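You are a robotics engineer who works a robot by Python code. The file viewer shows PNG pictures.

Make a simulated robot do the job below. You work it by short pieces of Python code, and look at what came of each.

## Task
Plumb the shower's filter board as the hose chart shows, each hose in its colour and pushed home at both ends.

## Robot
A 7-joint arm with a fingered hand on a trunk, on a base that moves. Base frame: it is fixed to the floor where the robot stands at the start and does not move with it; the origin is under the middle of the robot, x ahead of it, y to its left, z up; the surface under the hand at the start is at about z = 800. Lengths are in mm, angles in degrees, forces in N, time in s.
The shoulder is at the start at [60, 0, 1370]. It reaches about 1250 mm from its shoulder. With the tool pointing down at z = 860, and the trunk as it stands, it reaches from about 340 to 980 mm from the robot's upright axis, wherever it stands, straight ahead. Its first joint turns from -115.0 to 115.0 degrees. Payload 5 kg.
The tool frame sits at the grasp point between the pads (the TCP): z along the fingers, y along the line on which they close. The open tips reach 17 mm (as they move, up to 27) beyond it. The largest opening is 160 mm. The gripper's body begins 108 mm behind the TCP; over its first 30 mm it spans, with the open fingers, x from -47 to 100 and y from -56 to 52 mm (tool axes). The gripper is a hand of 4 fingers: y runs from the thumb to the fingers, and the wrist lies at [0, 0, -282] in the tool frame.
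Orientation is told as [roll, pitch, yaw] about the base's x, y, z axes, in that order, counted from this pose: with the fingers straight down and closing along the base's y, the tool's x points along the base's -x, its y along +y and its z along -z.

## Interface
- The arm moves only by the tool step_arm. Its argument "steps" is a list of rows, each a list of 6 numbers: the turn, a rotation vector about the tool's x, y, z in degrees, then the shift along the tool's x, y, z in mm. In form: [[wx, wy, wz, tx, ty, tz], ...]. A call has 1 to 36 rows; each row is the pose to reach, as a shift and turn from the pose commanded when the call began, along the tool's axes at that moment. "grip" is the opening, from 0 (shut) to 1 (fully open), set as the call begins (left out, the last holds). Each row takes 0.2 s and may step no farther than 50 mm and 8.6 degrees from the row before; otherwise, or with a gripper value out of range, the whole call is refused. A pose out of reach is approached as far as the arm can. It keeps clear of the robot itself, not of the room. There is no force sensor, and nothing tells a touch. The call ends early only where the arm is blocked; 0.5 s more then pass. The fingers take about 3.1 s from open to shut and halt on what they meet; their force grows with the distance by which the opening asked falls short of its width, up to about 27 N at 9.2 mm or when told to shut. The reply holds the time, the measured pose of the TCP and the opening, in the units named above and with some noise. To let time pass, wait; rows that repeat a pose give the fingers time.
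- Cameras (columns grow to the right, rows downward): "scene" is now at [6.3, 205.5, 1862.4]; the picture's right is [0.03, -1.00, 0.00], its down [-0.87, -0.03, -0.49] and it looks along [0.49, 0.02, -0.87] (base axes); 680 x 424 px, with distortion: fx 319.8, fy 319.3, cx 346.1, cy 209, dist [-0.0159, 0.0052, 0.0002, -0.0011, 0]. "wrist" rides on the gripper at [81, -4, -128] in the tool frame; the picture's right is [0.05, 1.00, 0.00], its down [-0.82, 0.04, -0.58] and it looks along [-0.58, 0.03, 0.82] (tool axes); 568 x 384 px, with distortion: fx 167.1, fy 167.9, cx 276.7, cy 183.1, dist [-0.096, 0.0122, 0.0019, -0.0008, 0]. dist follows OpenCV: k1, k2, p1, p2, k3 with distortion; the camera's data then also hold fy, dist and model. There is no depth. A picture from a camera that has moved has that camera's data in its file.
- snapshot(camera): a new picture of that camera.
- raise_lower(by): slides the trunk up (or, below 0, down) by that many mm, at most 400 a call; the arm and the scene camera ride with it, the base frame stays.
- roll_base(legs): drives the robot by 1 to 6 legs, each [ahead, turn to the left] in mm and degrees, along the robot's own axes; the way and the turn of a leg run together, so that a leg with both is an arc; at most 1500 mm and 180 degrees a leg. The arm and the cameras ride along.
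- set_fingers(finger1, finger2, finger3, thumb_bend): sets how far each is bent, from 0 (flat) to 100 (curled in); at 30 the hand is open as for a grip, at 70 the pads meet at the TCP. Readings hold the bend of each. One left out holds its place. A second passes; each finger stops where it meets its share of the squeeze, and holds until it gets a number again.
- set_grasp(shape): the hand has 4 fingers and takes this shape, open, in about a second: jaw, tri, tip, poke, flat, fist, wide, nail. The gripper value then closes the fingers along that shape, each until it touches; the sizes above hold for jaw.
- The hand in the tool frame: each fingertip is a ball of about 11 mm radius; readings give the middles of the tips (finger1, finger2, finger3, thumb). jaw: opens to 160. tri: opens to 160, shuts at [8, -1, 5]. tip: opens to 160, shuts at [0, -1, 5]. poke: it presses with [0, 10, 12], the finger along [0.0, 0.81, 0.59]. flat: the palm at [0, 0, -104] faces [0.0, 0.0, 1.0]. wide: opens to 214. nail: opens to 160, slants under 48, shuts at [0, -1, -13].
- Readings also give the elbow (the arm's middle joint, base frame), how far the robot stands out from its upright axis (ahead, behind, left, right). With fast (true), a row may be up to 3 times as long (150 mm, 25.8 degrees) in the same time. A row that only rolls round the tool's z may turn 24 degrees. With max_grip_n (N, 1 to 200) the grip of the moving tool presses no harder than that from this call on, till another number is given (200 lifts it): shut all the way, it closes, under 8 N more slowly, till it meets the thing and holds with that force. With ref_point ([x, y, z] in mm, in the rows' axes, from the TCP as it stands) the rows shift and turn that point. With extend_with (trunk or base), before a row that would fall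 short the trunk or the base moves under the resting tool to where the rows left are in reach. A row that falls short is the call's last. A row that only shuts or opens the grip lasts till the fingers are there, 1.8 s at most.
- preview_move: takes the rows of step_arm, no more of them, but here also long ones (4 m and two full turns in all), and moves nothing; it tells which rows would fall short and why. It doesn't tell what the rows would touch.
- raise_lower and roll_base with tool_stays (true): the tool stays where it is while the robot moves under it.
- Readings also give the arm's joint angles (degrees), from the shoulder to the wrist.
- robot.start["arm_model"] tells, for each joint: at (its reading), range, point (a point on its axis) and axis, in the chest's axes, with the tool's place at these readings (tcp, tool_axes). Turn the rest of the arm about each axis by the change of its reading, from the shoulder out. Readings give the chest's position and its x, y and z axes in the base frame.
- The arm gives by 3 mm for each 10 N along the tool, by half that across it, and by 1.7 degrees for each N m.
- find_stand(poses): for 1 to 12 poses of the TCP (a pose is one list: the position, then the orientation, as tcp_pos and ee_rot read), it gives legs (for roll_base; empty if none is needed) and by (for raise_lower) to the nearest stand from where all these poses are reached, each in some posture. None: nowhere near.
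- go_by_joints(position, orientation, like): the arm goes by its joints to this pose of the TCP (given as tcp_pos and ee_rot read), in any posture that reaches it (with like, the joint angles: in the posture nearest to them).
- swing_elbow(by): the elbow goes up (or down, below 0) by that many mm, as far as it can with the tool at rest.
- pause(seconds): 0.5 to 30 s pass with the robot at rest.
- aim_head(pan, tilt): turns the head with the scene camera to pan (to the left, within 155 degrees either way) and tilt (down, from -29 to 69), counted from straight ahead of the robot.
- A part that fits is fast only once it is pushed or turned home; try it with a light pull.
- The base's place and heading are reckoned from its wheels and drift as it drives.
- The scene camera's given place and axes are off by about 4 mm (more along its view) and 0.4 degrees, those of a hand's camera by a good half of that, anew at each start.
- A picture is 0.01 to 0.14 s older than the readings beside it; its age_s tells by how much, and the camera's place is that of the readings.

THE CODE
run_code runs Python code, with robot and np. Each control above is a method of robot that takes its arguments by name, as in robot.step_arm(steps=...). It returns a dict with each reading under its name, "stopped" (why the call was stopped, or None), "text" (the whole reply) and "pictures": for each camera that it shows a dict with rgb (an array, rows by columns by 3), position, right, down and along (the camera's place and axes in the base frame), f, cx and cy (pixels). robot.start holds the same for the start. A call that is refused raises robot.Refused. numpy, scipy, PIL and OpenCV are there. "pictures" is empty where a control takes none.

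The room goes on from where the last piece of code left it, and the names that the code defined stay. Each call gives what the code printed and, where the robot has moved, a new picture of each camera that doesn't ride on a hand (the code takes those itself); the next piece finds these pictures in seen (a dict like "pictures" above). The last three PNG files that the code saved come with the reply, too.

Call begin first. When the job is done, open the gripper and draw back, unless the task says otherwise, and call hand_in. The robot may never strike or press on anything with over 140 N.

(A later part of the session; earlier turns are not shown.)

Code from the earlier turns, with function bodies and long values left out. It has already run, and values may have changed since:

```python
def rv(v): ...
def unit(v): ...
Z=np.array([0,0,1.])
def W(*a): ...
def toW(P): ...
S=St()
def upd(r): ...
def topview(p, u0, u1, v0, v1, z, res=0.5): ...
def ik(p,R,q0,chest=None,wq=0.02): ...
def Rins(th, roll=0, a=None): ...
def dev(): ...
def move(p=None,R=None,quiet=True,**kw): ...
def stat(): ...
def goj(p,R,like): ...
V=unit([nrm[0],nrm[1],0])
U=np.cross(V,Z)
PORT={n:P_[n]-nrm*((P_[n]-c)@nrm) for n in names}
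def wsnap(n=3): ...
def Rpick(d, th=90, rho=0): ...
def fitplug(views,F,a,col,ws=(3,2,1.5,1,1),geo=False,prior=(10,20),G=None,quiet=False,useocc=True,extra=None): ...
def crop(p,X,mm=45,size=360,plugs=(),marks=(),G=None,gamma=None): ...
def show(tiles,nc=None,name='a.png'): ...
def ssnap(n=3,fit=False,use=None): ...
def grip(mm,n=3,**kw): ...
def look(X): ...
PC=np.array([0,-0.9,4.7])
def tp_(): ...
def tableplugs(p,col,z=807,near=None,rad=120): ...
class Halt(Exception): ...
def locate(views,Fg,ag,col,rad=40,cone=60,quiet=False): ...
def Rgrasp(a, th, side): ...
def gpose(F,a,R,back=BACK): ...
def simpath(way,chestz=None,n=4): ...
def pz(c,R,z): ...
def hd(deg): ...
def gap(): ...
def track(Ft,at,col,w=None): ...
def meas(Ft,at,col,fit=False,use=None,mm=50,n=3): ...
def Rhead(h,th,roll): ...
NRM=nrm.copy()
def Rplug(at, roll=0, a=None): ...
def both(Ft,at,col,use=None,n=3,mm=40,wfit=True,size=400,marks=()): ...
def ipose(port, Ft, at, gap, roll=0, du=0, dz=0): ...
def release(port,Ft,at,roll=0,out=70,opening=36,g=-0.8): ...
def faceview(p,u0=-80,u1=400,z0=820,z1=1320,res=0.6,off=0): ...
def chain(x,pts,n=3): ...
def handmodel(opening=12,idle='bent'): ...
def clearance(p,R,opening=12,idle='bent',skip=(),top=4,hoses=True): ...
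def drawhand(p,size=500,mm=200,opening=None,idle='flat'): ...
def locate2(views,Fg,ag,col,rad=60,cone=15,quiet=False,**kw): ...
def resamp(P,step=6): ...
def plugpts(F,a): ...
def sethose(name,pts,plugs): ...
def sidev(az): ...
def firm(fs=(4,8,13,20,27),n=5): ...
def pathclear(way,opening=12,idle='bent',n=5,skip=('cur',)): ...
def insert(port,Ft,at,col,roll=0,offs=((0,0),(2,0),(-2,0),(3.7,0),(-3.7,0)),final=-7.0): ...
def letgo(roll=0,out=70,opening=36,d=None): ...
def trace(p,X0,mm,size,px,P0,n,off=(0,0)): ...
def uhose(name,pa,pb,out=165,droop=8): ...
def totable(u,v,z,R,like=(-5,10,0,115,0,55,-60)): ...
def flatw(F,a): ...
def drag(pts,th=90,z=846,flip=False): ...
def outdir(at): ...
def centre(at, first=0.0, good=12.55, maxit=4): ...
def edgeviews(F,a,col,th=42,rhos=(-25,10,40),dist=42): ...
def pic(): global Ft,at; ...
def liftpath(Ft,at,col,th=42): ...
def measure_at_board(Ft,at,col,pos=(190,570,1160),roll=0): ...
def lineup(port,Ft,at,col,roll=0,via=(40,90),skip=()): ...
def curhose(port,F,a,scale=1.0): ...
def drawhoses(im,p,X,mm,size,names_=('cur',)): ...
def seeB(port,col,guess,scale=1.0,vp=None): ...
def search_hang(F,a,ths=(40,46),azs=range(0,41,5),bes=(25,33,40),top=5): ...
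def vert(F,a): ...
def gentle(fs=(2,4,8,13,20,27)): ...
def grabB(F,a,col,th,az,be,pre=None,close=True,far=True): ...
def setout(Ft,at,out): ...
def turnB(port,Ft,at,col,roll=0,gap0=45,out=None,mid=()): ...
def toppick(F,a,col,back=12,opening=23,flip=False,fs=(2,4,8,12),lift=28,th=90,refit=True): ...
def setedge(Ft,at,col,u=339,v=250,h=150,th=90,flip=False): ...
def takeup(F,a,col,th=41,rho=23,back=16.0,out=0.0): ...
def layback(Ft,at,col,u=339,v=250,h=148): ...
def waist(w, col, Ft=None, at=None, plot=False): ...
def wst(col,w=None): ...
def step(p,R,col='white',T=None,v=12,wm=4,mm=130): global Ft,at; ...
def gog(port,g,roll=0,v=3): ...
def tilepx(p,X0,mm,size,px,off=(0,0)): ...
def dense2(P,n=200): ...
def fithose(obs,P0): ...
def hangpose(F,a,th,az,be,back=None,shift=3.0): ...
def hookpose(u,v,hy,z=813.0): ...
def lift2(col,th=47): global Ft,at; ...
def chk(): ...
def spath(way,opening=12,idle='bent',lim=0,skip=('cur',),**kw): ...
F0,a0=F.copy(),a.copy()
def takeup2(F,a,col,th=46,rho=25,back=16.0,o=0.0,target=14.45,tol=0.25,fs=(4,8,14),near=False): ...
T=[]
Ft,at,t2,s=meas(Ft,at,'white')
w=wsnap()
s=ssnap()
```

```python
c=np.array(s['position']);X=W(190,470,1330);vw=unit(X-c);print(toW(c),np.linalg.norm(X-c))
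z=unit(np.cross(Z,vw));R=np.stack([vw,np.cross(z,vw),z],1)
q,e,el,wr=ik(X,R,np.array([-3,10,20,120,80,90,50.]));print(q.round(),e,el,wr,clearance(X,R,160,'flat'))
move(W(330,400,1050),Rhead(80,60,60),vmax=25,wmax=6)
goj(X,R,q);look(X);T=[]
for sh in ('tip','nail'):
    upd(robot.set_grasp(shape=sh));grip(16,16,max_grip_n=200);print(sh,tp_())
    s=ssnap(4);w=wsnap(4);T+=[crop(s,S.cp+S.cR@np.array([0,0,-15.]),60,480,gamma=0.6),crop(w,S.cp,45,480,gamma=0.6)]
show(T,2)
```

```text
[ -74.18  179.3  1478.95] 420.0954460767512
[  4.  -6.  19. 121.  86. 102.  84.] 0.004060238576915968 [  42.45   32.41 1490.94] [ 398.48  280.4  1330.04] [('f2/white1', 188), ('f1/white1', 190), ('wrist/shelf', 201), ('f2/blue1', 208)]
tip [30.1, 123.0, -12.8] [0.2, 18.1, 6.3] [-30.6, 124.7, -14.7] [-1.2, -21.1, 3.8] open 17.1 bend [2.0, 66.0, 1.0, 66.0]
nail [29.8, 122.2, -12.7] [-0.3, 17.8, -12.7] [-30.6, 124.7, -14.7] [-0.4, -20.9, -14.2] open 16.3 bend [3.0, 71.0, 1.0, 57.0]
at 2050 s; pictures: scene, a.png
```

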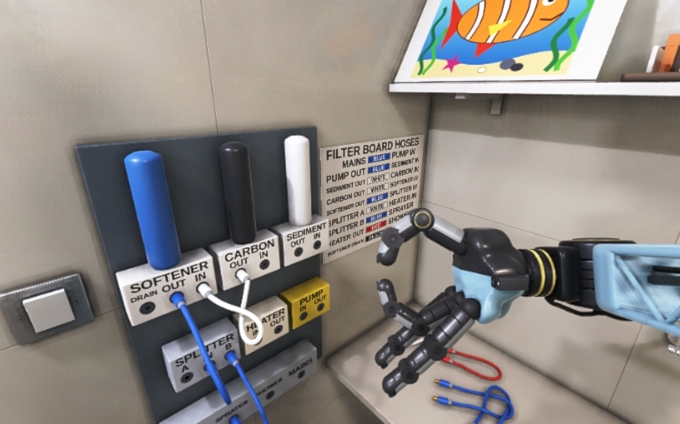

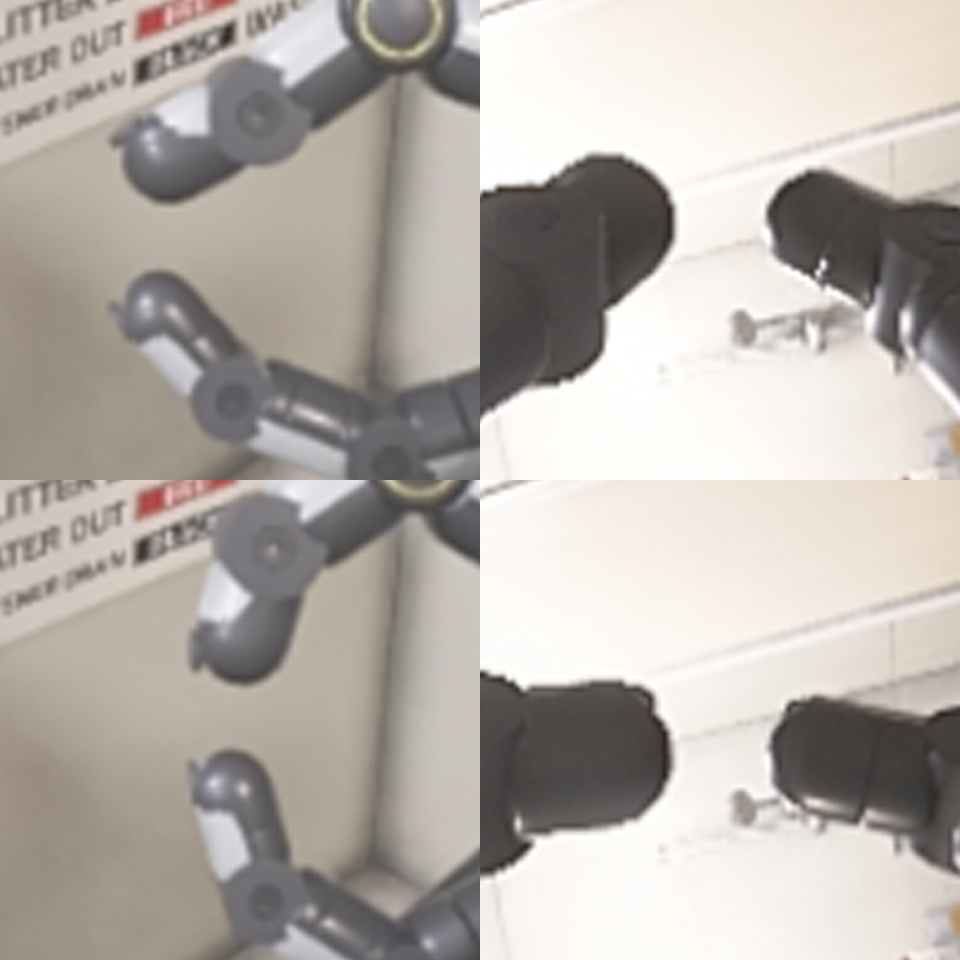

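```python
upd(robot.set_grasp(shape='tip'))
totable(560,640,900,Rpick(hd(-20)),like=(-15,30,20,95,-10,55,120));stat()
look(W(560,620,807));grip(100,5,max_grip_n=200)
w=wsnap();s=ssnap()
L=tableplugs(w,'white')
for F,a,sc in L: print(toW(F),np.degrees(np.arctan2(a@V,a@U)),sc)
show([topview(w,400,790,420,810,807,0.6),crop(s,W(560,620,807),220,650)])
```

```text
t 2055.1 cmdW [560. 640. 900.] dev [1.63 0.01 0.7 ] [-0.12  0.26 -0.04] q [-21.  42.  15.  73. -11.  66. 168.] elbW [ 319.  272. 1333.] chest 989.2 open 159.7
at 2059 s; pictures: scene, a.png
```

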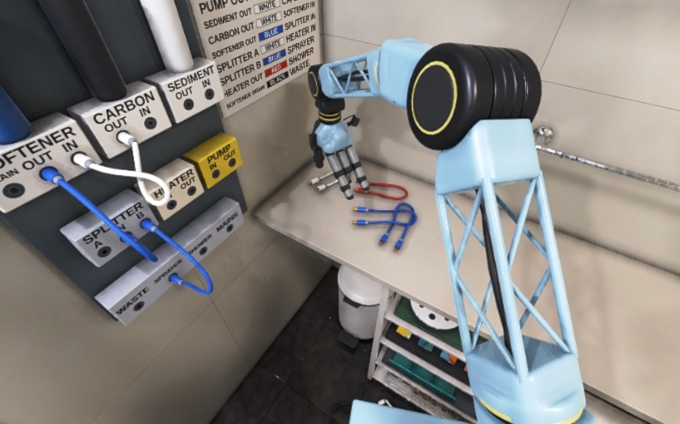

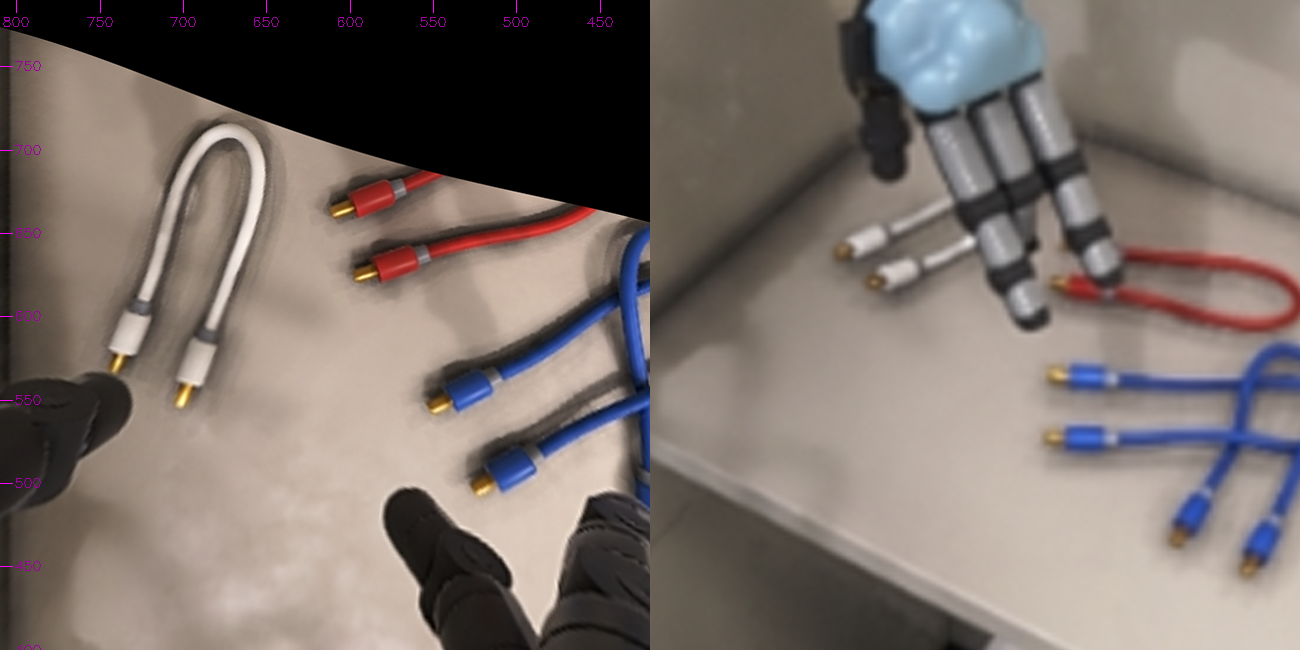

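```python
upd(robot.swing_elbow(by=20));stat()
F,a=W(560,695,810),hd(165)
print(clearance(W(572,692,850),Rpick(hd(-15)),70,'flat'))
simpath([(W(572,692,850),Rpick(hd(-15))),(W(572,692,818),Rpick(hd(-15))),(W(500,665,846),Rpick(hd(15))),(W(430,625,846),Rpick(hd(15))),(W(340,615,846),Rpick(hd(0)))])
```

```text
t 2059.7 cmdW [560. 640. 900.] dev [1.18 0.06 0.9 ] [-0.12  0.26 -0.04] q [-21.  42.  15.  73. -11.  66. 168.] elbW [ 319.  272. 1333.] chest 989.2 open 100.4
[('th/wall', 27), ('f2/counter', 32), ('th/counter', 32), ('f3/counter', 52)]
[572. 692. 850.] [-24.  50.  15.  65. -12.  67. 164.] 0.0 elb [ 340.  319. 1277.] wr [ 572.  692. 1132.]
[572. 692. 818.] [-24.  52.  15.  66. -13.  64. 165.] 0.0 elb [ 346.  324. 1265.] wr [ 572.  692. 1100.]
[500. 665. 846.] [-24.  43.  16.  80. -13.  59. 139.] 0.0 elb [ 309.  293. 1326.] wr [ 500.  665. 1128.]
[430. 625. 846.] [-26.  36.  17.  93. -12.  53. 142.] 0.0 elb [ 271.  265. 1371.] wr [ 430.  625. 1128.]
[340. 615. 846.] [-31.  30.  16. 102. -11.  49. 163.] 0.0 elb [ 224.  258. 1398.] wr [ 340.  615. 1128.]
at 2060 s; pictures: scene
```

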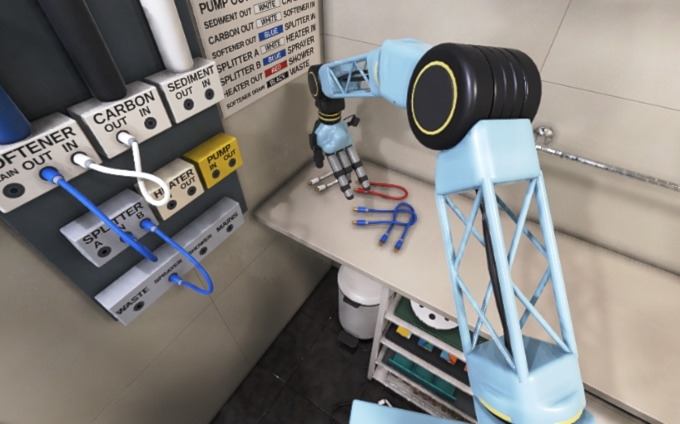

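```python
Ft,at,t=toppick(F,a,'white',flip=True,lift=24)
T=[t]
drag([(510,680,190),(450,640,195),(400,622,186),(352,618,180)],z=842,flip=True)
Ft,at,t=track(Ft,at,'white');T.append(t)
T.append(crop(ssnap(2),W(430,620,807),170,300));show(T);stat()
```

```text
plug F [563.95 694.25 813.63] a [-0.938, 0.318, 0.14] [(61, 0.15)] sd [0.44 0.31 1.02 0.55 1.73]
dev [ 0.12 -0.48  1.3 ]
open [14.7, 14.6, 13.7]
t 2075.4 F [-11.6  -1.3   5.6] th -100.9 skew -0.4 tip [272.6 192.9] rear [275.  149.3] gap 11.5
t 2084.4 F [-11.3  -1.7   5. ] th -99.1 skew -1.2 tip [272.1 192.8] rear [275.1 149.5] gap 11.5
t 2084.4 cmdW [352. 618. 842.] dev [-2.43  0.28 -0.3 ] [ 0.    0.3  -0.04] q [-27.  32.  21. 101. -14.  50. 165.] elbW [ 245.  257. 1389.] chest 989.1 open 13.5
at 2084 s; pictures: scene, a.png
```

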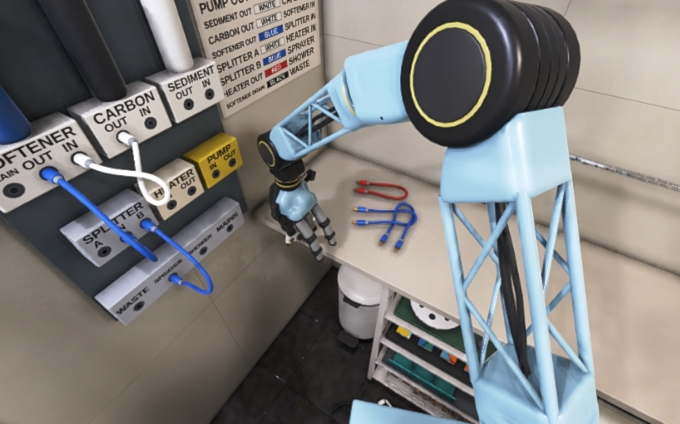

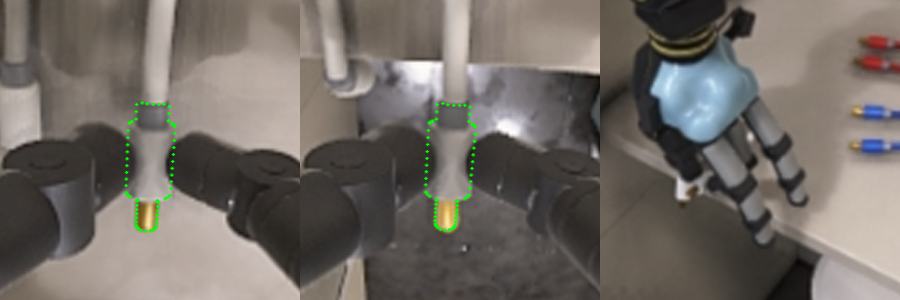

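```python
R=Rpick(hd(0));move(W(348,618,834),R,vmax=8);move(W(348,618,822),None,vmax=4)
F=S.cp+S.cR@Ft
grip(50,5,max_grip_n=200);move(S.cp+Z*55,None,vmax=10)
way=[(W(430,590,900),None),(W(430,590,900),Rpick(hd(90))),(W(400,600,890),Rpick(hd(178)))]
spath(way,60,'flat',wmax=8);stat()
F[2]=807;a=hd(180)
def edgeviews(F,a,col,th=45,rhos=(-25,10,40),dist=42):
    d=unit([a[0],a[1],0]);vs=[]
    for rho in rhos:
        side=np.cos(np.radians(rho))*Z+np.sin(np.radians(rho))*np.cross(Z,d)
        R=Rgrasp(a,th+(12 if rho<0 else 0),side)
        spath([(gpose(F,a,R)+Z*(dist+(22 if rho<0 else 0)),R)],60,'flat',wmax=7,hold=3);vs.append(wsnap())
    return vs
vs=edgeviews(F,a,'white');F,a=locate(vs,F,a,'white',cone=100,rad=25)
s=ssnap();stat()
show([crop(p,F-8*a,70,300,[(F,a)],gamma=0.8) for p in vs]+[crop(s,W(420,620,807),170,300)])
```

```text
t 2097.8 cmdW [400. 600. 890.] dev [-0.61 -0.4   0.3 ] [ 0.    0.1  -0.14] q [  3.  43.  61.  98. -41.  65.   4.] elbW [ 382.  169. 1341.] chest 989.2 open 49.0
plug F [333.84 608.2  807.11] a [-0.991, -0.101, 0.089] [(63, 0.31), (66, 0.21), (43, 0.44)] sd [0.09 0.09 0.22 0.42 0.69]
t 2104.6 cmdW [356.04 618.2  852.12] dev [ 0.33 -0.65 -1.12] [-0.02  0.22 -0.04] q [ 24.  79.  81. 100. -23.  53. -38.] elbW [ 550.   34. 1079.] chest 989.9 open 48.8
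at 2105 s; pictures: scene, a.png
```

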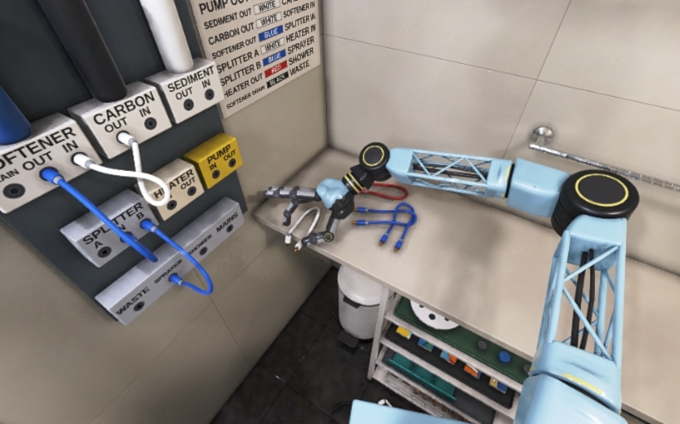

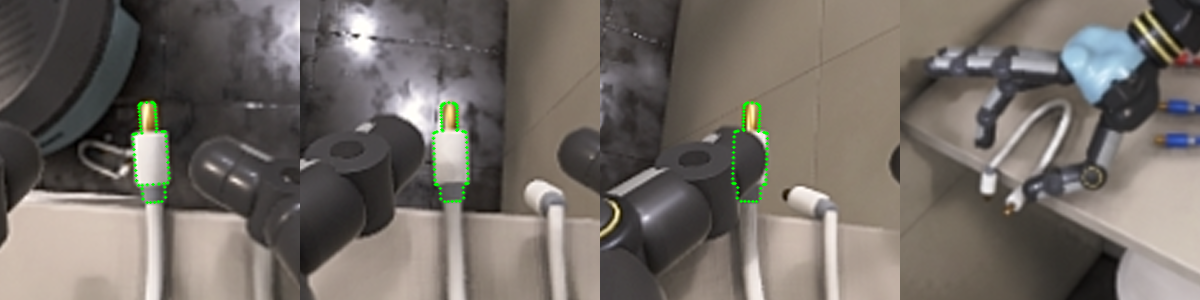

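```python
upd(robot.swing_elbow(by=260));stat()
def takeup3(F,a,col,th=49,rho=18,back=16.0,o=0.0,t2=14.5,t27=(12.15,12.95),near=False):
    d=unit([a[0],a[1],0]);side=np.cos(np.radians(rho))*Z+np.sin(np.radians(rho))*np.cross(Z,d)
    R=Rgrasp(a,th,side);tg=gpose(F,a,R,back);side=-(R@outdir(R.T@a))
    c=clearance(tg,R,30,'both',top=3);print(c)
    if c[0][1]<-3: raise Halt('too close')
    grip(28,3 if near else 1,max_grip_n=200)
    if not near: move(tg+side*30,R);grip(28,3)
    T=[]
    for it in range(8):
        move(tg+side*o,R,vmax=5,hold=3)
        grip(21,2);grip(17,2);grip(0,8,max_grip_n=2)
        x,w=wst(col);print('o',round(o,1),'dev',round(dev()[0]@side,1),'open',S.open,'gap',round(gap(),1),'waist',x,end=' | ')
        T.append(crop(w,S.cp+S.cR@PC,25,160,gamma=0.6))
        if abs(x-t2)<=0.35:
            l=[]
            for f in (4,8,13,20,27): grip(0,4,max_grip_n=f);y,w=wst(col);l.append(y)
            print(l,S.open,round(gap(),1));T.append(crop(w,S.cp+S.cR@PC,25,160,gamma=0.6))
            if t27[0]<=y<=t27[1]: break
            o+=np.clip((y-np.mean(t27))*0.5,-0.8,0.8);grip(0,3,max_grip_n=8)
        else:
            print();o+=np.clip((x-t2)/0.5,-4,2.5)*0.7
        grip(24,5,max_grip_n=200)
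    else:
        show(T,8);raise Halt('not centred')
    Ft,at,t=track(S.cR.T@(F-S.cp)+np.array([0,1.5,0]),S.cR.T@a,col,w)
    show(T,8,name='b.png')
    return setout(Ft,at,0),at
F0,a0=F.copy(),a.copy()
Ft,at=takeup3(F,a,'white');stat()
```

```text
t 2108.0 cmdW [356.04 618.2  852.12] dev [-0.46  0.87 -0.12] [ 0.03  0.14 -0.04] q [-10.  42.  16. 100.  50.  66. -95.] elbW [ 366.  221. 1327.] chest 989.0 open 48.8
[('th/counter', -11), ('f3/counter', 4), ('f2/counter', 13)]
Traceback (most recent call last):
  File "code170", line 30, in <module>
    Ft,at=takeup3(F,a,'white');stat()
          ~~~~~~~^^^^^^^^^^^^^
  File "code170", line 6, in takeup3
    if c[0][1]<-3: raise Halt('too close')
                   ^^^^^^^^^^^^^^^^^^^^^^^
Halt: too close
at 2108 s; pictures: scene
```

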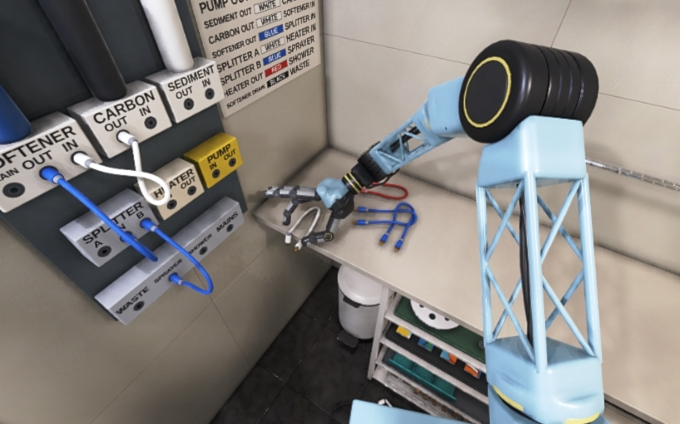

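```python
d=unit([a[0],a[1],0])
for th in (49,53):
  for rho in (0,4,8,12,15):
    side=np.cos(np.radians(rho))*Z+np.sin(np.radians(rho))*np.cross(Z,d)
    R=Rgrasp(a,th,side);print(th,rho,clearance(gpose(F,a,R,15),R,28,'both',top=4))
```

```text
49 0 [('f3/counter', -16), ('th/counter', 1), ('f2/counter', 8), ('f1/row3', 30)]
49 4 [('f3/counter', -11), ('th/counter', -1), ('f2/counter', 9), ('f1/row3', 29)]
49 8 [('f3/counter', -9), ('th/counter', -3), ('f2/counter', 11), ('f1/row3', 31)]
49 12 [('th/counter', -6), ('f3/counter', -3), ('f2/counter', 12), ('f1/row3', 34)]
49 15 [('th/counter', -8), ('f3/counter', 0), ('f2/counter', 13), ('f1/row3', 37)]
53 0 [('f3/counter', -14), ('th/counter', 2), ('f2/counter', 9), ('f1/row3', 28)]
53 4 [('f3/counter', -12), ('th/counter', 0), ('f2/counter', 10), ('f1/row3', 28)]
53 8 [('f3/counter', -7), ('th/counter', -2), ('f2/counter', 11), ('f1/row3', 29)]
53 12 [('th/counter', -5), ('f3/counter', -4), ('f2/counter', 12), ('f1/row3', 33)]
53 15 [('th/counter', -7), ('f3/counter', 0), ('f2/counter', 13), ('f1/row3', 36)]
at 2108 s; pictures: none, as the robot has not moved
```

```python
R=Rpick(d,92);c=F-13*a
spath([(c+Z*45-R@PC,R)],40,'flat',wmax=7);grip(26,4,max_grip_n=200);stat()
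spath([(c+Z*1-R@PC,R)],26,'flat',lim=-1,vmax=5)
grip(17,2);grip(0,7,max_grip_n=2);firm((4,8,12),3)
move(S.cp+Z*22,None,vmax=6)
drag([(362,622,172),(358,635,155),(345,645,148)],z=838)
move(W(341,647,819),None,vmax=4);print(S.open);stat()
F=S.cp+S.cR@(PC+np.array([13,0,0]))
grip(64,6,max_grip_n=200);move(S.cp+Z*45,None,vmax=10)
F[2]=807;a=hd(150)
vs=edgeviews(F,a,'white');F,a=locate(vs,F,a,'white',cone=100,rad=25)
s=ssnap();stat()
show([crop(p,F-8*a,70,300,[(F,a)],gamma=0.8) for p in vs]+[crop(s,W(420,620,807),170,300)])
```

```text
t 2114.7 cmdW [346.47 610.38 855.65] dev [-0.68  1.54 -0.65] [-0.1  -0.01 -0.04] q [-27.  30.  21. 103. -16.  49. -18.] elbW [ 234.  244. 1404.] chest 989.3 open 26.4
open [16.5, 14.4, 13.9]
13.9
t 2132.2 cmdW [341. 647. 819.] dev [1.04 0.3  0.1 ] [-0.22  0.02  0.26] q [-27.  37.  25.  98. -19.  50.  22.] elbW [ 268.  279. 1367.] chest 990.7 open 13.9
plug F [320.27 636.02 804.3 ] a [-0.826, 0.365, -0.43] [(41, 0.24), (49, 0.21), (25, 0.41)] sd [0.13 0.14 0.27 0.34 0.7 ]
t 2143.8 cmdW [345.51 642.21 852.12] dev [-0.14  0.58 -0.22] [0.01 0.2  0.01] q [ 25.  59.  68. 118.  11.  14. -48.] elbW [ 495.   33. 1229.] chest 990.7 open 63.4
at 2144 s; pictures: scene, a.png
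```

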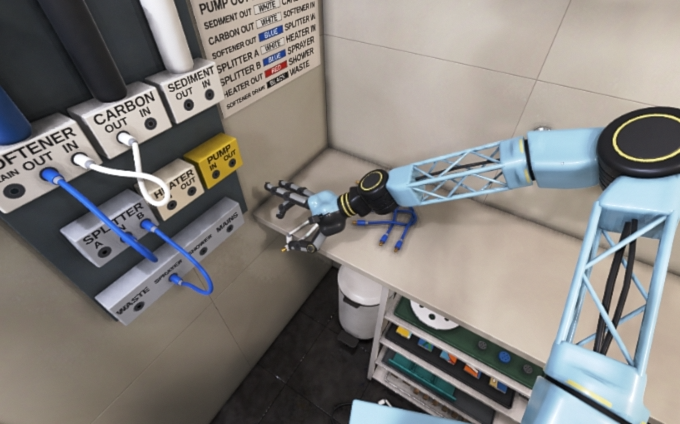

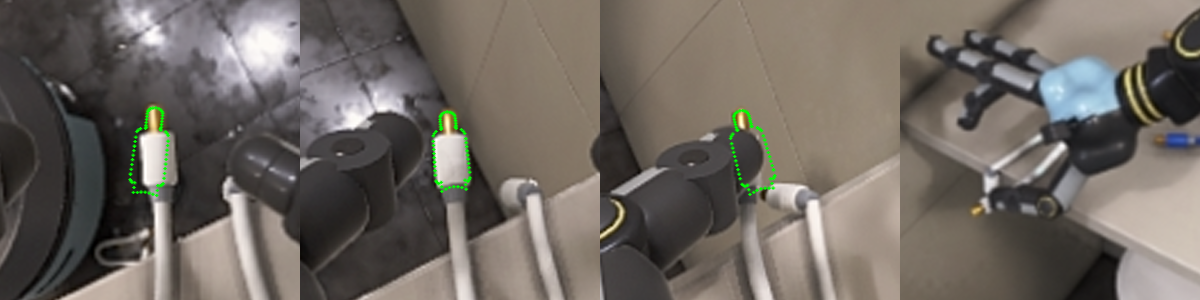

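```python
upd(robot.swing_elbow(by=110));stat()
F,a=fitplug(vs[:2],np.r_[F[:2],804],hd(158),'white',ws=(4,3,2,1.5,1,1))
show([crop(p,F-8*a,70,300,[(F,a)],gamma=0.8) for p in vs])
d=unit([a[0],a[1],0])
for th in (49,):
  for rho in (12,16,20,24):
    side=np.cos(np.radians(rho))*Z+np.sin(np.radians(rho))*np.cross(Z,d)
    R=Rgrasp(a,th,side);print(th,rho,clearance(gpose(F,a,R,16),R,28,'both',top=4))
```

```text
t 2146.0 cmdW [345.51 642.21 852.12] dev [-0.93  1.24 -0.82] [ 0.09  0.31 -0.04] q [  9.  42.  43. 118.  69.  30. -97.] elbW [ 400.  120. 1340.] chest 989.4 open 63.4
plug F [320.02 636.51 800.59] a [-0.933, 0.36, -0.012] [(64, 0.23), (65, 0.24)] sd [0.12 0.11 0.33 0.42 1.29]
49 12 [('f3/counter', -10), ('f2/counter', 9), ('th/counter', 21), ('f1/counter', 34)]
49 16 [('f3/counter', -3), ('f2/counter', 11), ('th/counter', 18), ('f1/counter', 40)]
49 20 [('f3/counter', 4), ('f2/counter', 13), ('th/counter', 16), ('f1/counter', 46)]
49 24 [('f3/counter', 10), ('th/counter', 13), ('f2/counter', 15), ('palm/counter', 43)]
at 2146 s; pictures: scene, a.png
```

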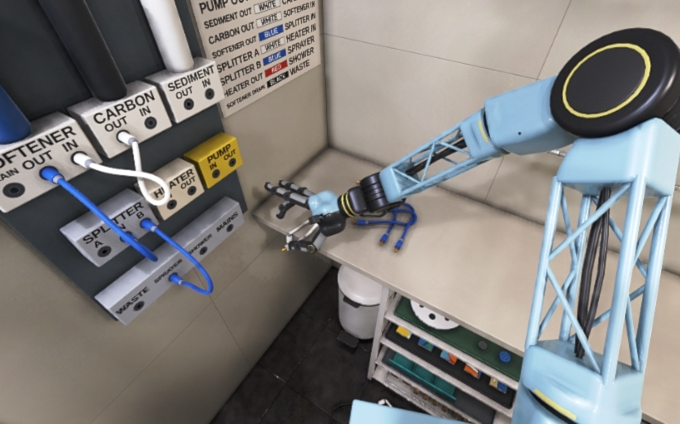

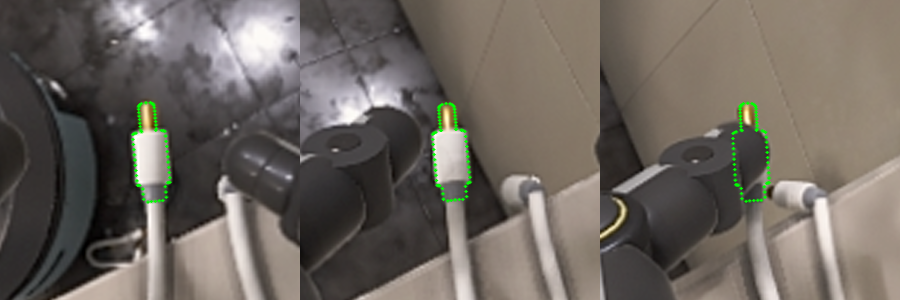

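```python
F0,a0=F.copy(),a.copy()
Ft,at=takeup3(F,a,'white',rho=22);stat()
```

```text
[('f3/counter', 7), ('f2/counter', 14), ('th/counter', 15)]
o 0.0 dev 0.3 open 13.5 gap 15.6 waist 14.5 | [14.4, 14.2, 13.6, 13.4, 13.3] 11.2 10.8
o 0.4 dev -0.1 open 12.6 gap 14.0 waist 14.4 | [14.3, 13.8, 13.6, 13.3, 13.1] 10.9 11.8
o 0.6 dev -0.4 open 12.5 gap 15.0 waist 14.5 | [14.3, 14.1, 13.6, 13.4, 13.3] 10.7 10.9
o 1.0 dev -0.1 open 12.2 gap 14.6 waist 14.3 | [14.1, 13.3, 13.0, 12.6, 12.4] 12.1 11.4
t 2199.2 F [ 8.9  0.6 19.3] th 44.4 skew -1.7 tip [276.4 142.2] rear [276.1 186.6] gap 11.4
t 2199.2 cmdW [337.46 628.84 805.4 ] dev [-0.83 -0.18 -0.3 ] [-0.17 -0.11 -0.1 ] q [ -6.  40.  27. 109.  45.  41. -66.] elbW [ 359.  195. 1347.] chest 989.4 open 12.1
at 2199 s; pictures: scene, b.png
```

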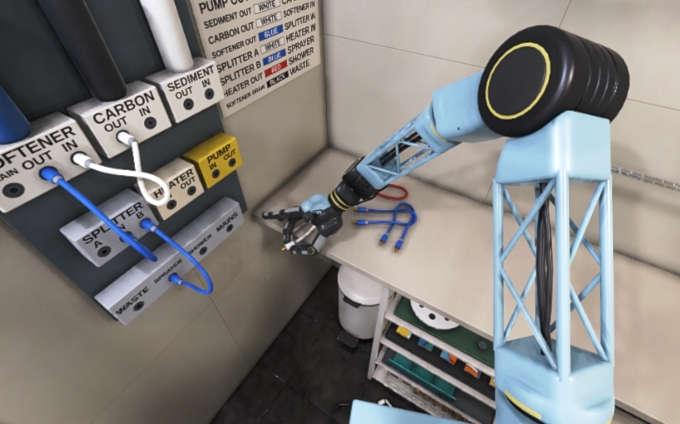

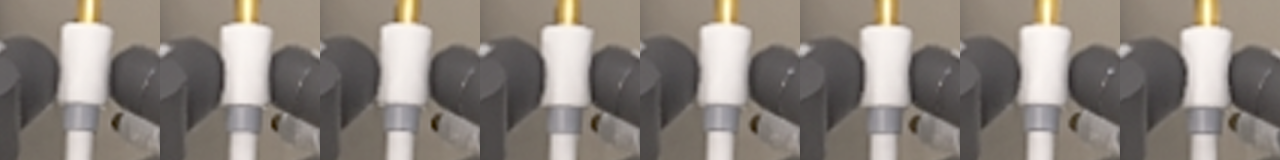

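```python
def lg(): print(S.open,round(gap(),1),end=' ; ')
way=[(S.cp+Z*25+U*8,S.cR),(W(400,650,850),Rhead(150,49,105)),(W(470,670,895),Rhead(135,49,80)),(W(540,670,930),Rhead(95,49,60)),(W(590,665,945),Rhead(50,49,45)),(W(600,660,1010),Rhead(45,49,30))]
simpath(way);print(pathclear(way))
for p,R in way:
    spath([(p,R)],vmax=9,wmax=3,hold=0);lg();chk()
for i in range(3): grip(0,8,max_grip_n=27);lg();chk()
look(S.cp-Z*30)
Ft,at,t=track(Ft,at,'white');Ft,at,t,s=meas(setout(Ft,at,0),at,'white')
show(t+[crop(s,S.cp-S.cR@at*45-Z*25,150,300)]);stat()
```

```text
[345. 629. 830.] [ -6.  38.  27. 108.  44.  44. -63.] 0.0 elb [ 351.  191. 1357.] wr [ 487.  489. 1030.]
[400. 650. 850.] [ -6.  40.  25. 100.  38.  47. -46.] 0.0 elb [ 358.  197. 1349.] wr [ 533.  510. 1055.]
[470. 670. 895.] [-9. 46. 23. 79. 27. 67. -7.] 0.0 elb [ 384.  228. 1307.] wr [ 627.  565. 1104.]
[540. 670. 930.] [-3. 43. 22. 82. 41. 59. 24.] 0.0 elb [ 388.  188. 1326.] wr [ 662.  495. 1114.]
[590. 665. 945.] [  0.  35.  23. 101.  79.  31.  27.] 0.0 elb [ 348.  147. 1377.] wr [ 586.  427. 1095.]
[ 600.  660. 1010.] [  4.  33.  24. 102.  89.  40.  31.] 0.0 elb [ 342.  127. 1388.] wr [ 599.  399. 1116.]
('f3/counter', 13)
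12.1 11.4 ; 12.1 10.9 ; 12.1 10.9 ; 11.5 11.3 ; 11.5 11.3 ; 11.5 11.3 ; 11.3 10.3 ; 11.3 10.3 ; 11.0 10.3 ; t 2222.3 F [12.4 -0.5 12.8] th 58.8 skew -2.8 tip [275.3 140.1] rear [275.5 187.9] gap 10.3
t 2222.3 F [12.4 -0.5 12.8] th 59.0 skew -2.9 back 14.8 out 0.5 tip [275.3 140.1] rear [275.6 187.8] gap 10.3
t 2222.3 cmdW [ 600.  660. 1010.] dev [ 0.16 -0.92 -0.7 ] [ 0.28 -0.32  0.11] q [ -5.  32.  12. 102.  93.  45.  30.] elbW [ 318.  161. 1393.] chest 990.0 open 11.0
at 2222 s; pictures: scene, a.png
```

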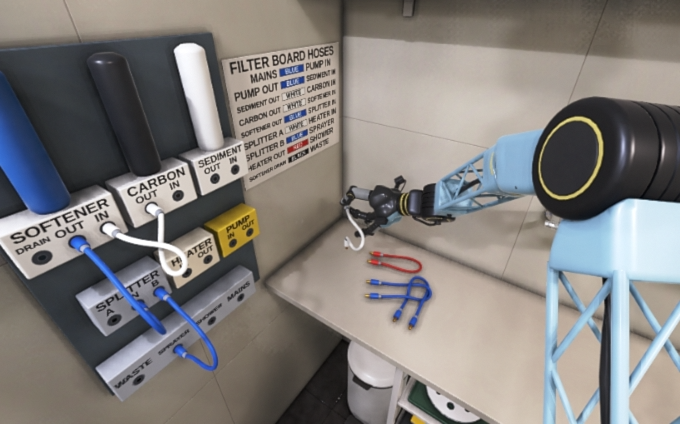

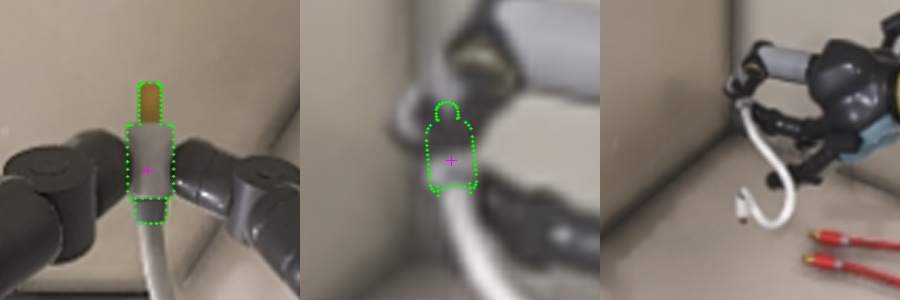

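```python
T=[]
def obs():
    global Ft,at
    x,w=wst('white');Ft,at,t=track(Ft,at,'white',w);print('    ',S.open,'waist',x);T.append(crop(w,S.cp+S.cR@PC,30,200,gamma=0.6));chk()
obs()
try:
    spath([(W(600,660,1000),Rhead(45,49,8))],vmax=6,wmax=2.5,hold=1);obs()
    for i in range(4): grip(0,12,max_grip_n=27);obs()
finally:
    s=ssnap(2);show(T+[crop(s,S.cp-S.cR@at*45-Z*45,150,200)])
```

```text
t 2222.3 F [12.4 -0.5 12.8] th 58.6 skew -2.8 tip [275.3 140.1] rear [275.5 187.9] gap 10.3
     11.0 waist 12.3
t 2224.8 F [12.8 -0.6 11.9] th 57.7 skew -2.7 tip [275.2 140. ] rear [275.3 188.1] gap 10.4
     10.9 waist 12.2
t 2228.2 F [12.9 -0.5 11.7] th 57.5 skew -3.1 tip [275.2 140.1] rear [275.7 188.2] gap 10.4
     11.4 waist 12.3
t 2231.4 F [12.9 -0.5 11.7] th 57.3 skew -3.0 tip [275.2 140.1] rear [275.6 188.2] gap 10.4
     11.3 waist 12.3
t 2233.9 F [13.  -0.5 11.5] th 57.0 skew -3.1 tip [275.2 140.1] rear [275.7 188.3] gap 10.4
     11.3 waist 12.3
t 2236.4 F [12.9 -0.5 11.8] th 57.4 skew -3.1 tip [275.3 140.1] rear [275.7 188.2] gap 9.9
     11.3 waist 12.3
at 2236 s; pictures: scene, a.png
```

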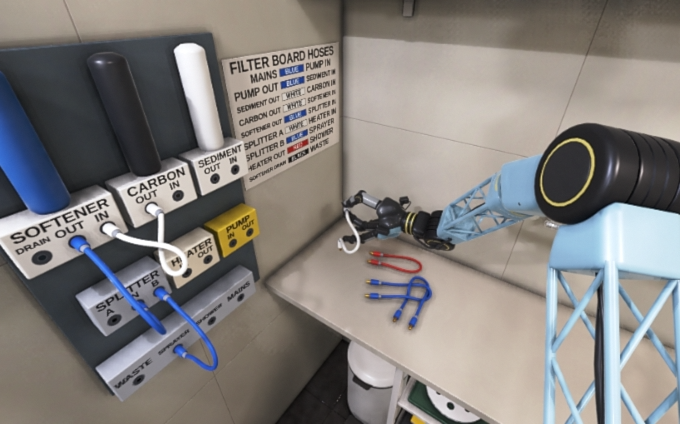

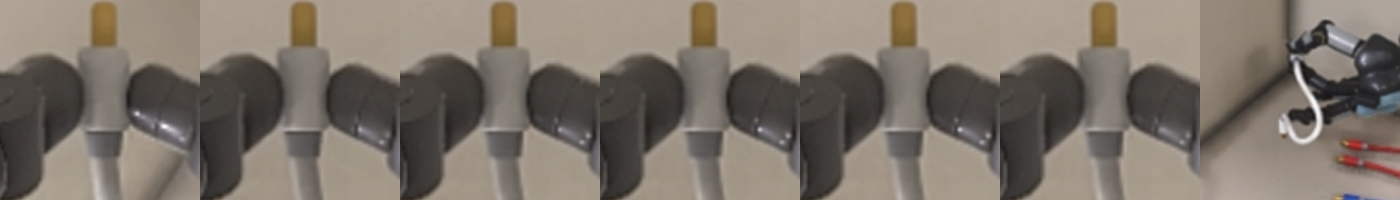

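```python
way=[(W(540,650,1050),Rhead(55,49,8)),(W(450,630,1110),Rhead(70,49,8)),(W(370,615,1160),Rhead(80,49,8)),(W(290,610,1200),Rplug(at,8))]
simpath(way);print(pathclear(way))
spath(way[:2],vmax=9,wmax=2,hold=1);lg();chk()
x,w=wst('white');print(x)
if abs(x-12.3)>0.7: raise Halt('drift')
spath(way[2:],vmax=9,wmax=2,hold=3);lg();chk()
look(W(200,700,1150))
Ft,at,T=both(Ft,at,'white',size=300);print(wst('white')[0])
for roll in (0,8,15,25): print(roll,clearance(*ipose('CAR_IN',Ft,at,-2,roll),skip=('cur',),top=5))
show(T+[crop(S.s,S.cp-V*20-Z*50,170,300)]);stat()
```

```text
[ 540.  650. 1050.] [  1.  34.  17. 104.  95.  65.  36.] 0.0 elb [ 346.  141. 1381.] wr [ 606.  378. 1080.]
[ 450.  630. 1110.] [ -0.  28.  17. 104.  84.  75.  44.] 0.0 elb [ 306.  132. 1410.] wr [ 585.  384. 1140.]
[ 370.  615. 1160.] [ -3.  23.  17. 106.  80.  82.  48.] 0.0 elb [ 262.  125. 1435.] wr [ 545.  396. 1190.]
[ 290.  610. 1200.] [-8. 22. 18. 99. 71. 92. 57.] 0.0 elb [ 248.  143. 1437.] wr [ 524.  458. 1241.]
('cam/backwall', 87)
11.3 10.8 ; 12.2
10.8 11.3 ; t 2248.7 ports 11 5 xw [-0.73 -0.13 -0.71 -0.17  0.09 -0.23] F [12.6 -0.4 11.9] th 57.9 skew -6.2 back 14.4 out -0.5 open 10.9
12.3
0 [('cam/row1', -6), ('th/row1', -2), ('f2/row1', 2), ('f1/row2', 10), ('th/cans', 11)]
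8 [('cam/row1', -6), ('th/row1', -2), ('f2/row1', 2), ('th/cans', 10), ('f1/row2', 13)]
15 [('cam/row1', -6), ('th/row1', -2), ('f2/row1', 2), ('cam/cans', 9), ('th/cans', 10)]
25 [('th/row1', -2), ('cam/cans', 2), ('f2/row1', 2), ('cam/row1', 5), ('th/cans', 10)]
t 2248.7 cmdW [ 290.  610. 1200.] dev [-0.82 -0.06  0.6 ] [0.2  0.02 0.26] q [-4. 23. 23. 99. 70. 91. 58.] elbW [ 256.  134. 1436.] chest 990.3 open 10.9
at 2249 s; pictures: scene, a.png
```

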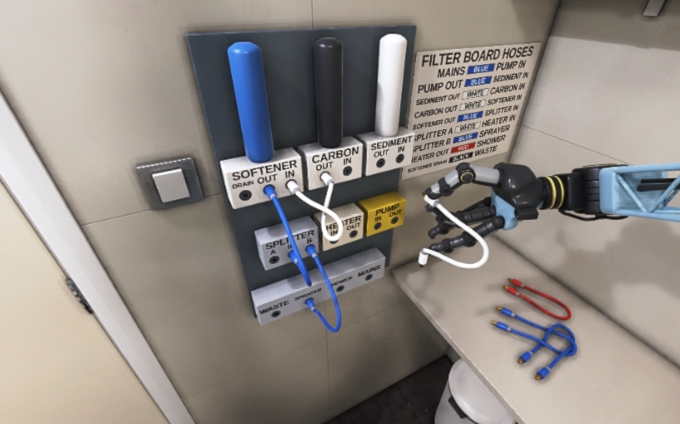

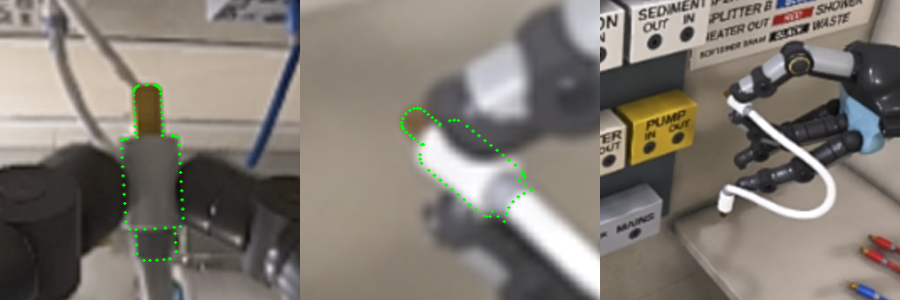

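```python
def flatter(Ft,at,deg):
    a2=rv(np.array([0,-1.,0])*deg)@at;return Ft+8*(at-a2),a2
Ft1,at1=Ft.copy(),at.copy()
Fe,ae=flatter(Ft,at,4);print(np.degrees(np.arctan2(ae[0],ae[2])),clearance(*ipose('CAR_IN',Fe,ae,-2,8),skip=('cur',),top=4))
way=[(ipose('CAR_IN',Fe,ae,80,8)[0]+U*25,Rplug(ae,8)),ipose('CAR_IN',Fe,ae,50,8),ipose('CAR_IN',Fe,ae,25,8)]
print(pathclear(way))
spath(way,vmax=7,wmax=2,hold=3);chk()
Ft2,at2,t=both(Ft,at,'white',size=300,marks=[PORT['CAR_IN']]);print(wst('white')[0])
show(t+[crop(S.s,S.cp-V*50-Z*30,170,300)])
```

```text
53.911304270620946 [('th/row1', -2), ('f2/row1', 2), ('cam/row1', 5), ('th/cans', 11)]
('f1/row2', 24)
t 2254.5 ports 5 2 xw [ 0.3   0.24 -0.42 -0.04 -0.06  0.01] F [12.8  0.3 11.9] th 57.6 skew -5.4 back 14.5 out -0.8 open 11.4
12.1
at 2256 s; pictures: scene, a.png
```

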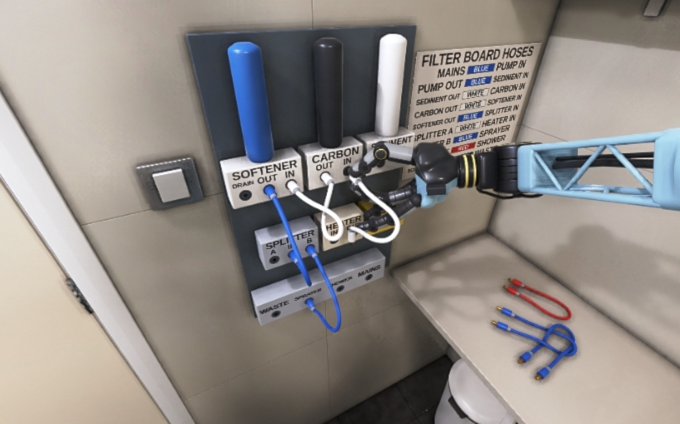

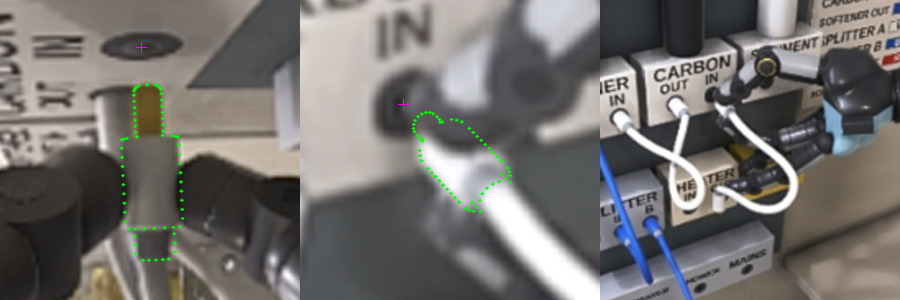

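```python
Ft,at=flatter((Ft1+3*Ft2)/4,unit(at1+3*at2),4)
T=insert('CAR_IN',Ft,at,'white',roll=8)
for g in (4.3,-4,0.6):
    print(g,gog('CAR_IN',g,8),S.open);T.append(crop(wsnap(3),S.cp+S.cR@Ft,25,260,gamma=0.6))
show(T,3)
```

```text
try (0, 0) [0.  1.2 1.3]
lag [1.8 4.  5.6 5.  5.9 7.1 8.4] rot [ 0.11 -0.02  0.58] open 12.5
pull lag 0.1
4.3 -3.4 12.1
-4 4.8 12.2
0.6 0.5 12.3
at 2273 s; pictures: scene, a.png
```

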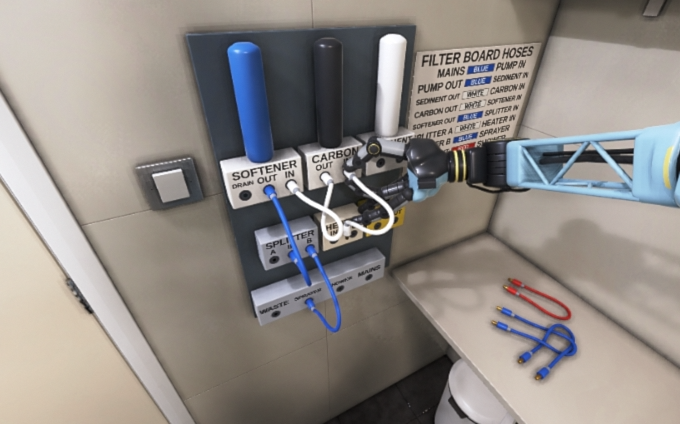

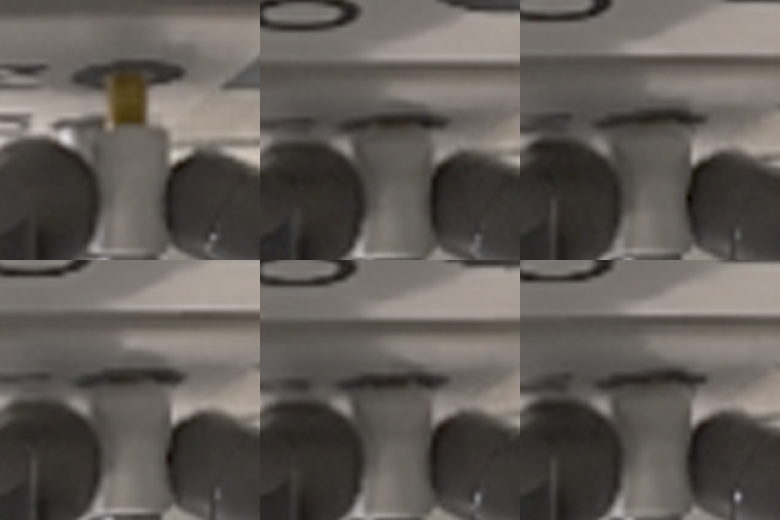

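```python
def repush(port,Ft,at,roll,shift=5,final=-7):
    p,R=ipose(port,Ft,at,0.5,roll);T=[]
    move(p,R,vmax=3);grip(24,5,max_grip_n=200)
    move(p-NRM*shift,R,vmax=3,hold=3);w0=wsnap(4)
    grip(17,2);grip(0,7,max_grip_n=2);firm(n=3)
    b=-dev()[0]@NRM;l=[]
    for g in (-2,-4,-5.5,final):
        move(p-NRM*(shift+g-0.5),R,vmax=3);l.append(round(-dev()[0]@NRM-b,1))
    print('lag',l,S.open)
    move(p-NRM*(shift+4),R,vmax=3);print('pull',round(-dev()[0]@NRM-b,1))
    move(p-NRM*shift,R,vmax=3);grip(24,5,max_grip_n=200);move(p-NRM*shift,R,hold=3);w1=wsnap(4)
    return w0,w1
w0,w1=repush('CAR_IN',Ft,at,8)
show([crop(w,PORT['CAR_IN']-V*10,25,500,gamma=0.6) for w in (w0,w1)])
```

```text
open [12.2, 11.9, 11.4, 10.6, 10.7]
lag [np.float64(2.2), np.float64(4.7), np.float64(4.3), np.float64(5.4)] 11.6
pull -2.3
at 2294 s; pictures: scene, a.png
```

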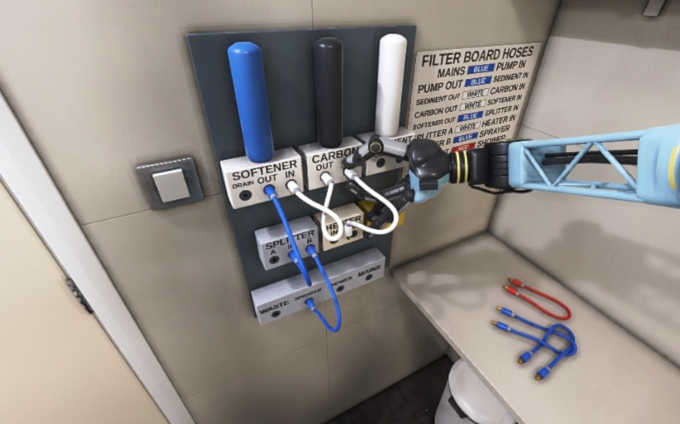

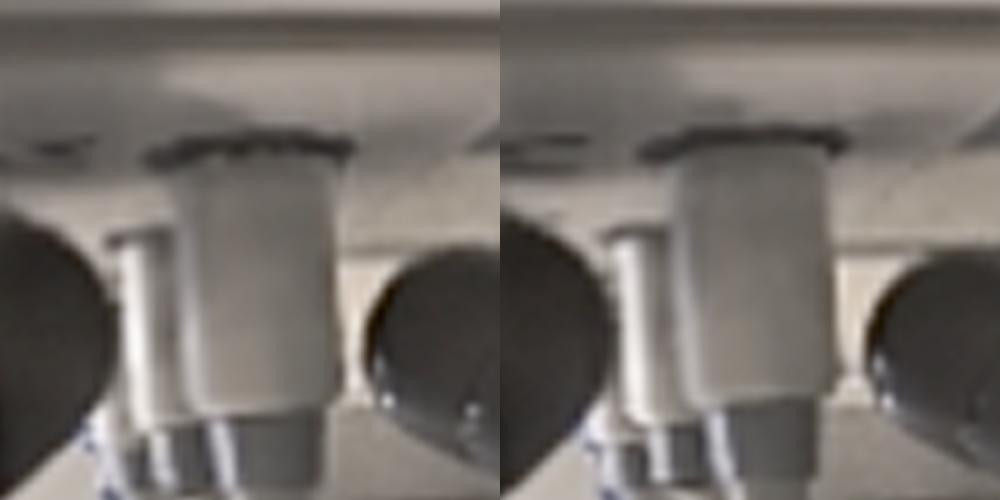

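```python
letgo(8)
grip(90,1,max_grip_n=200);spath([(PORT['CAR_IN']+W(150,-110,-115),Rins(45,0))],90,'flat',vmax=15);grip(90,3)
w=wsnap();s=ssnap(3,True);A=PORT['CAR_IN'];X=A-V*70-Z*70
try: F,a=locate2([w,s],A+W(-20,-42,-125),-Z,'white',rad=50,extra=vert)
finally: show([crop(w,X,130,600,[(F,a)],gamma=0.7),crop(s,X,130,600,[(F,a)])])
```

```text
fitcam 8 rms 0.077 [-0.22 -0.7   0.35 -0.04  0.    0.02]
plug F [ 115.6   722.25 1090.43] a [0.087, 0.351, -0.932] [(49, 0.4), (29, 0.18)] sd [0.34 0.3  0.31 1.03 1.24]
at 2303 s; pictures: scene, a.png
```

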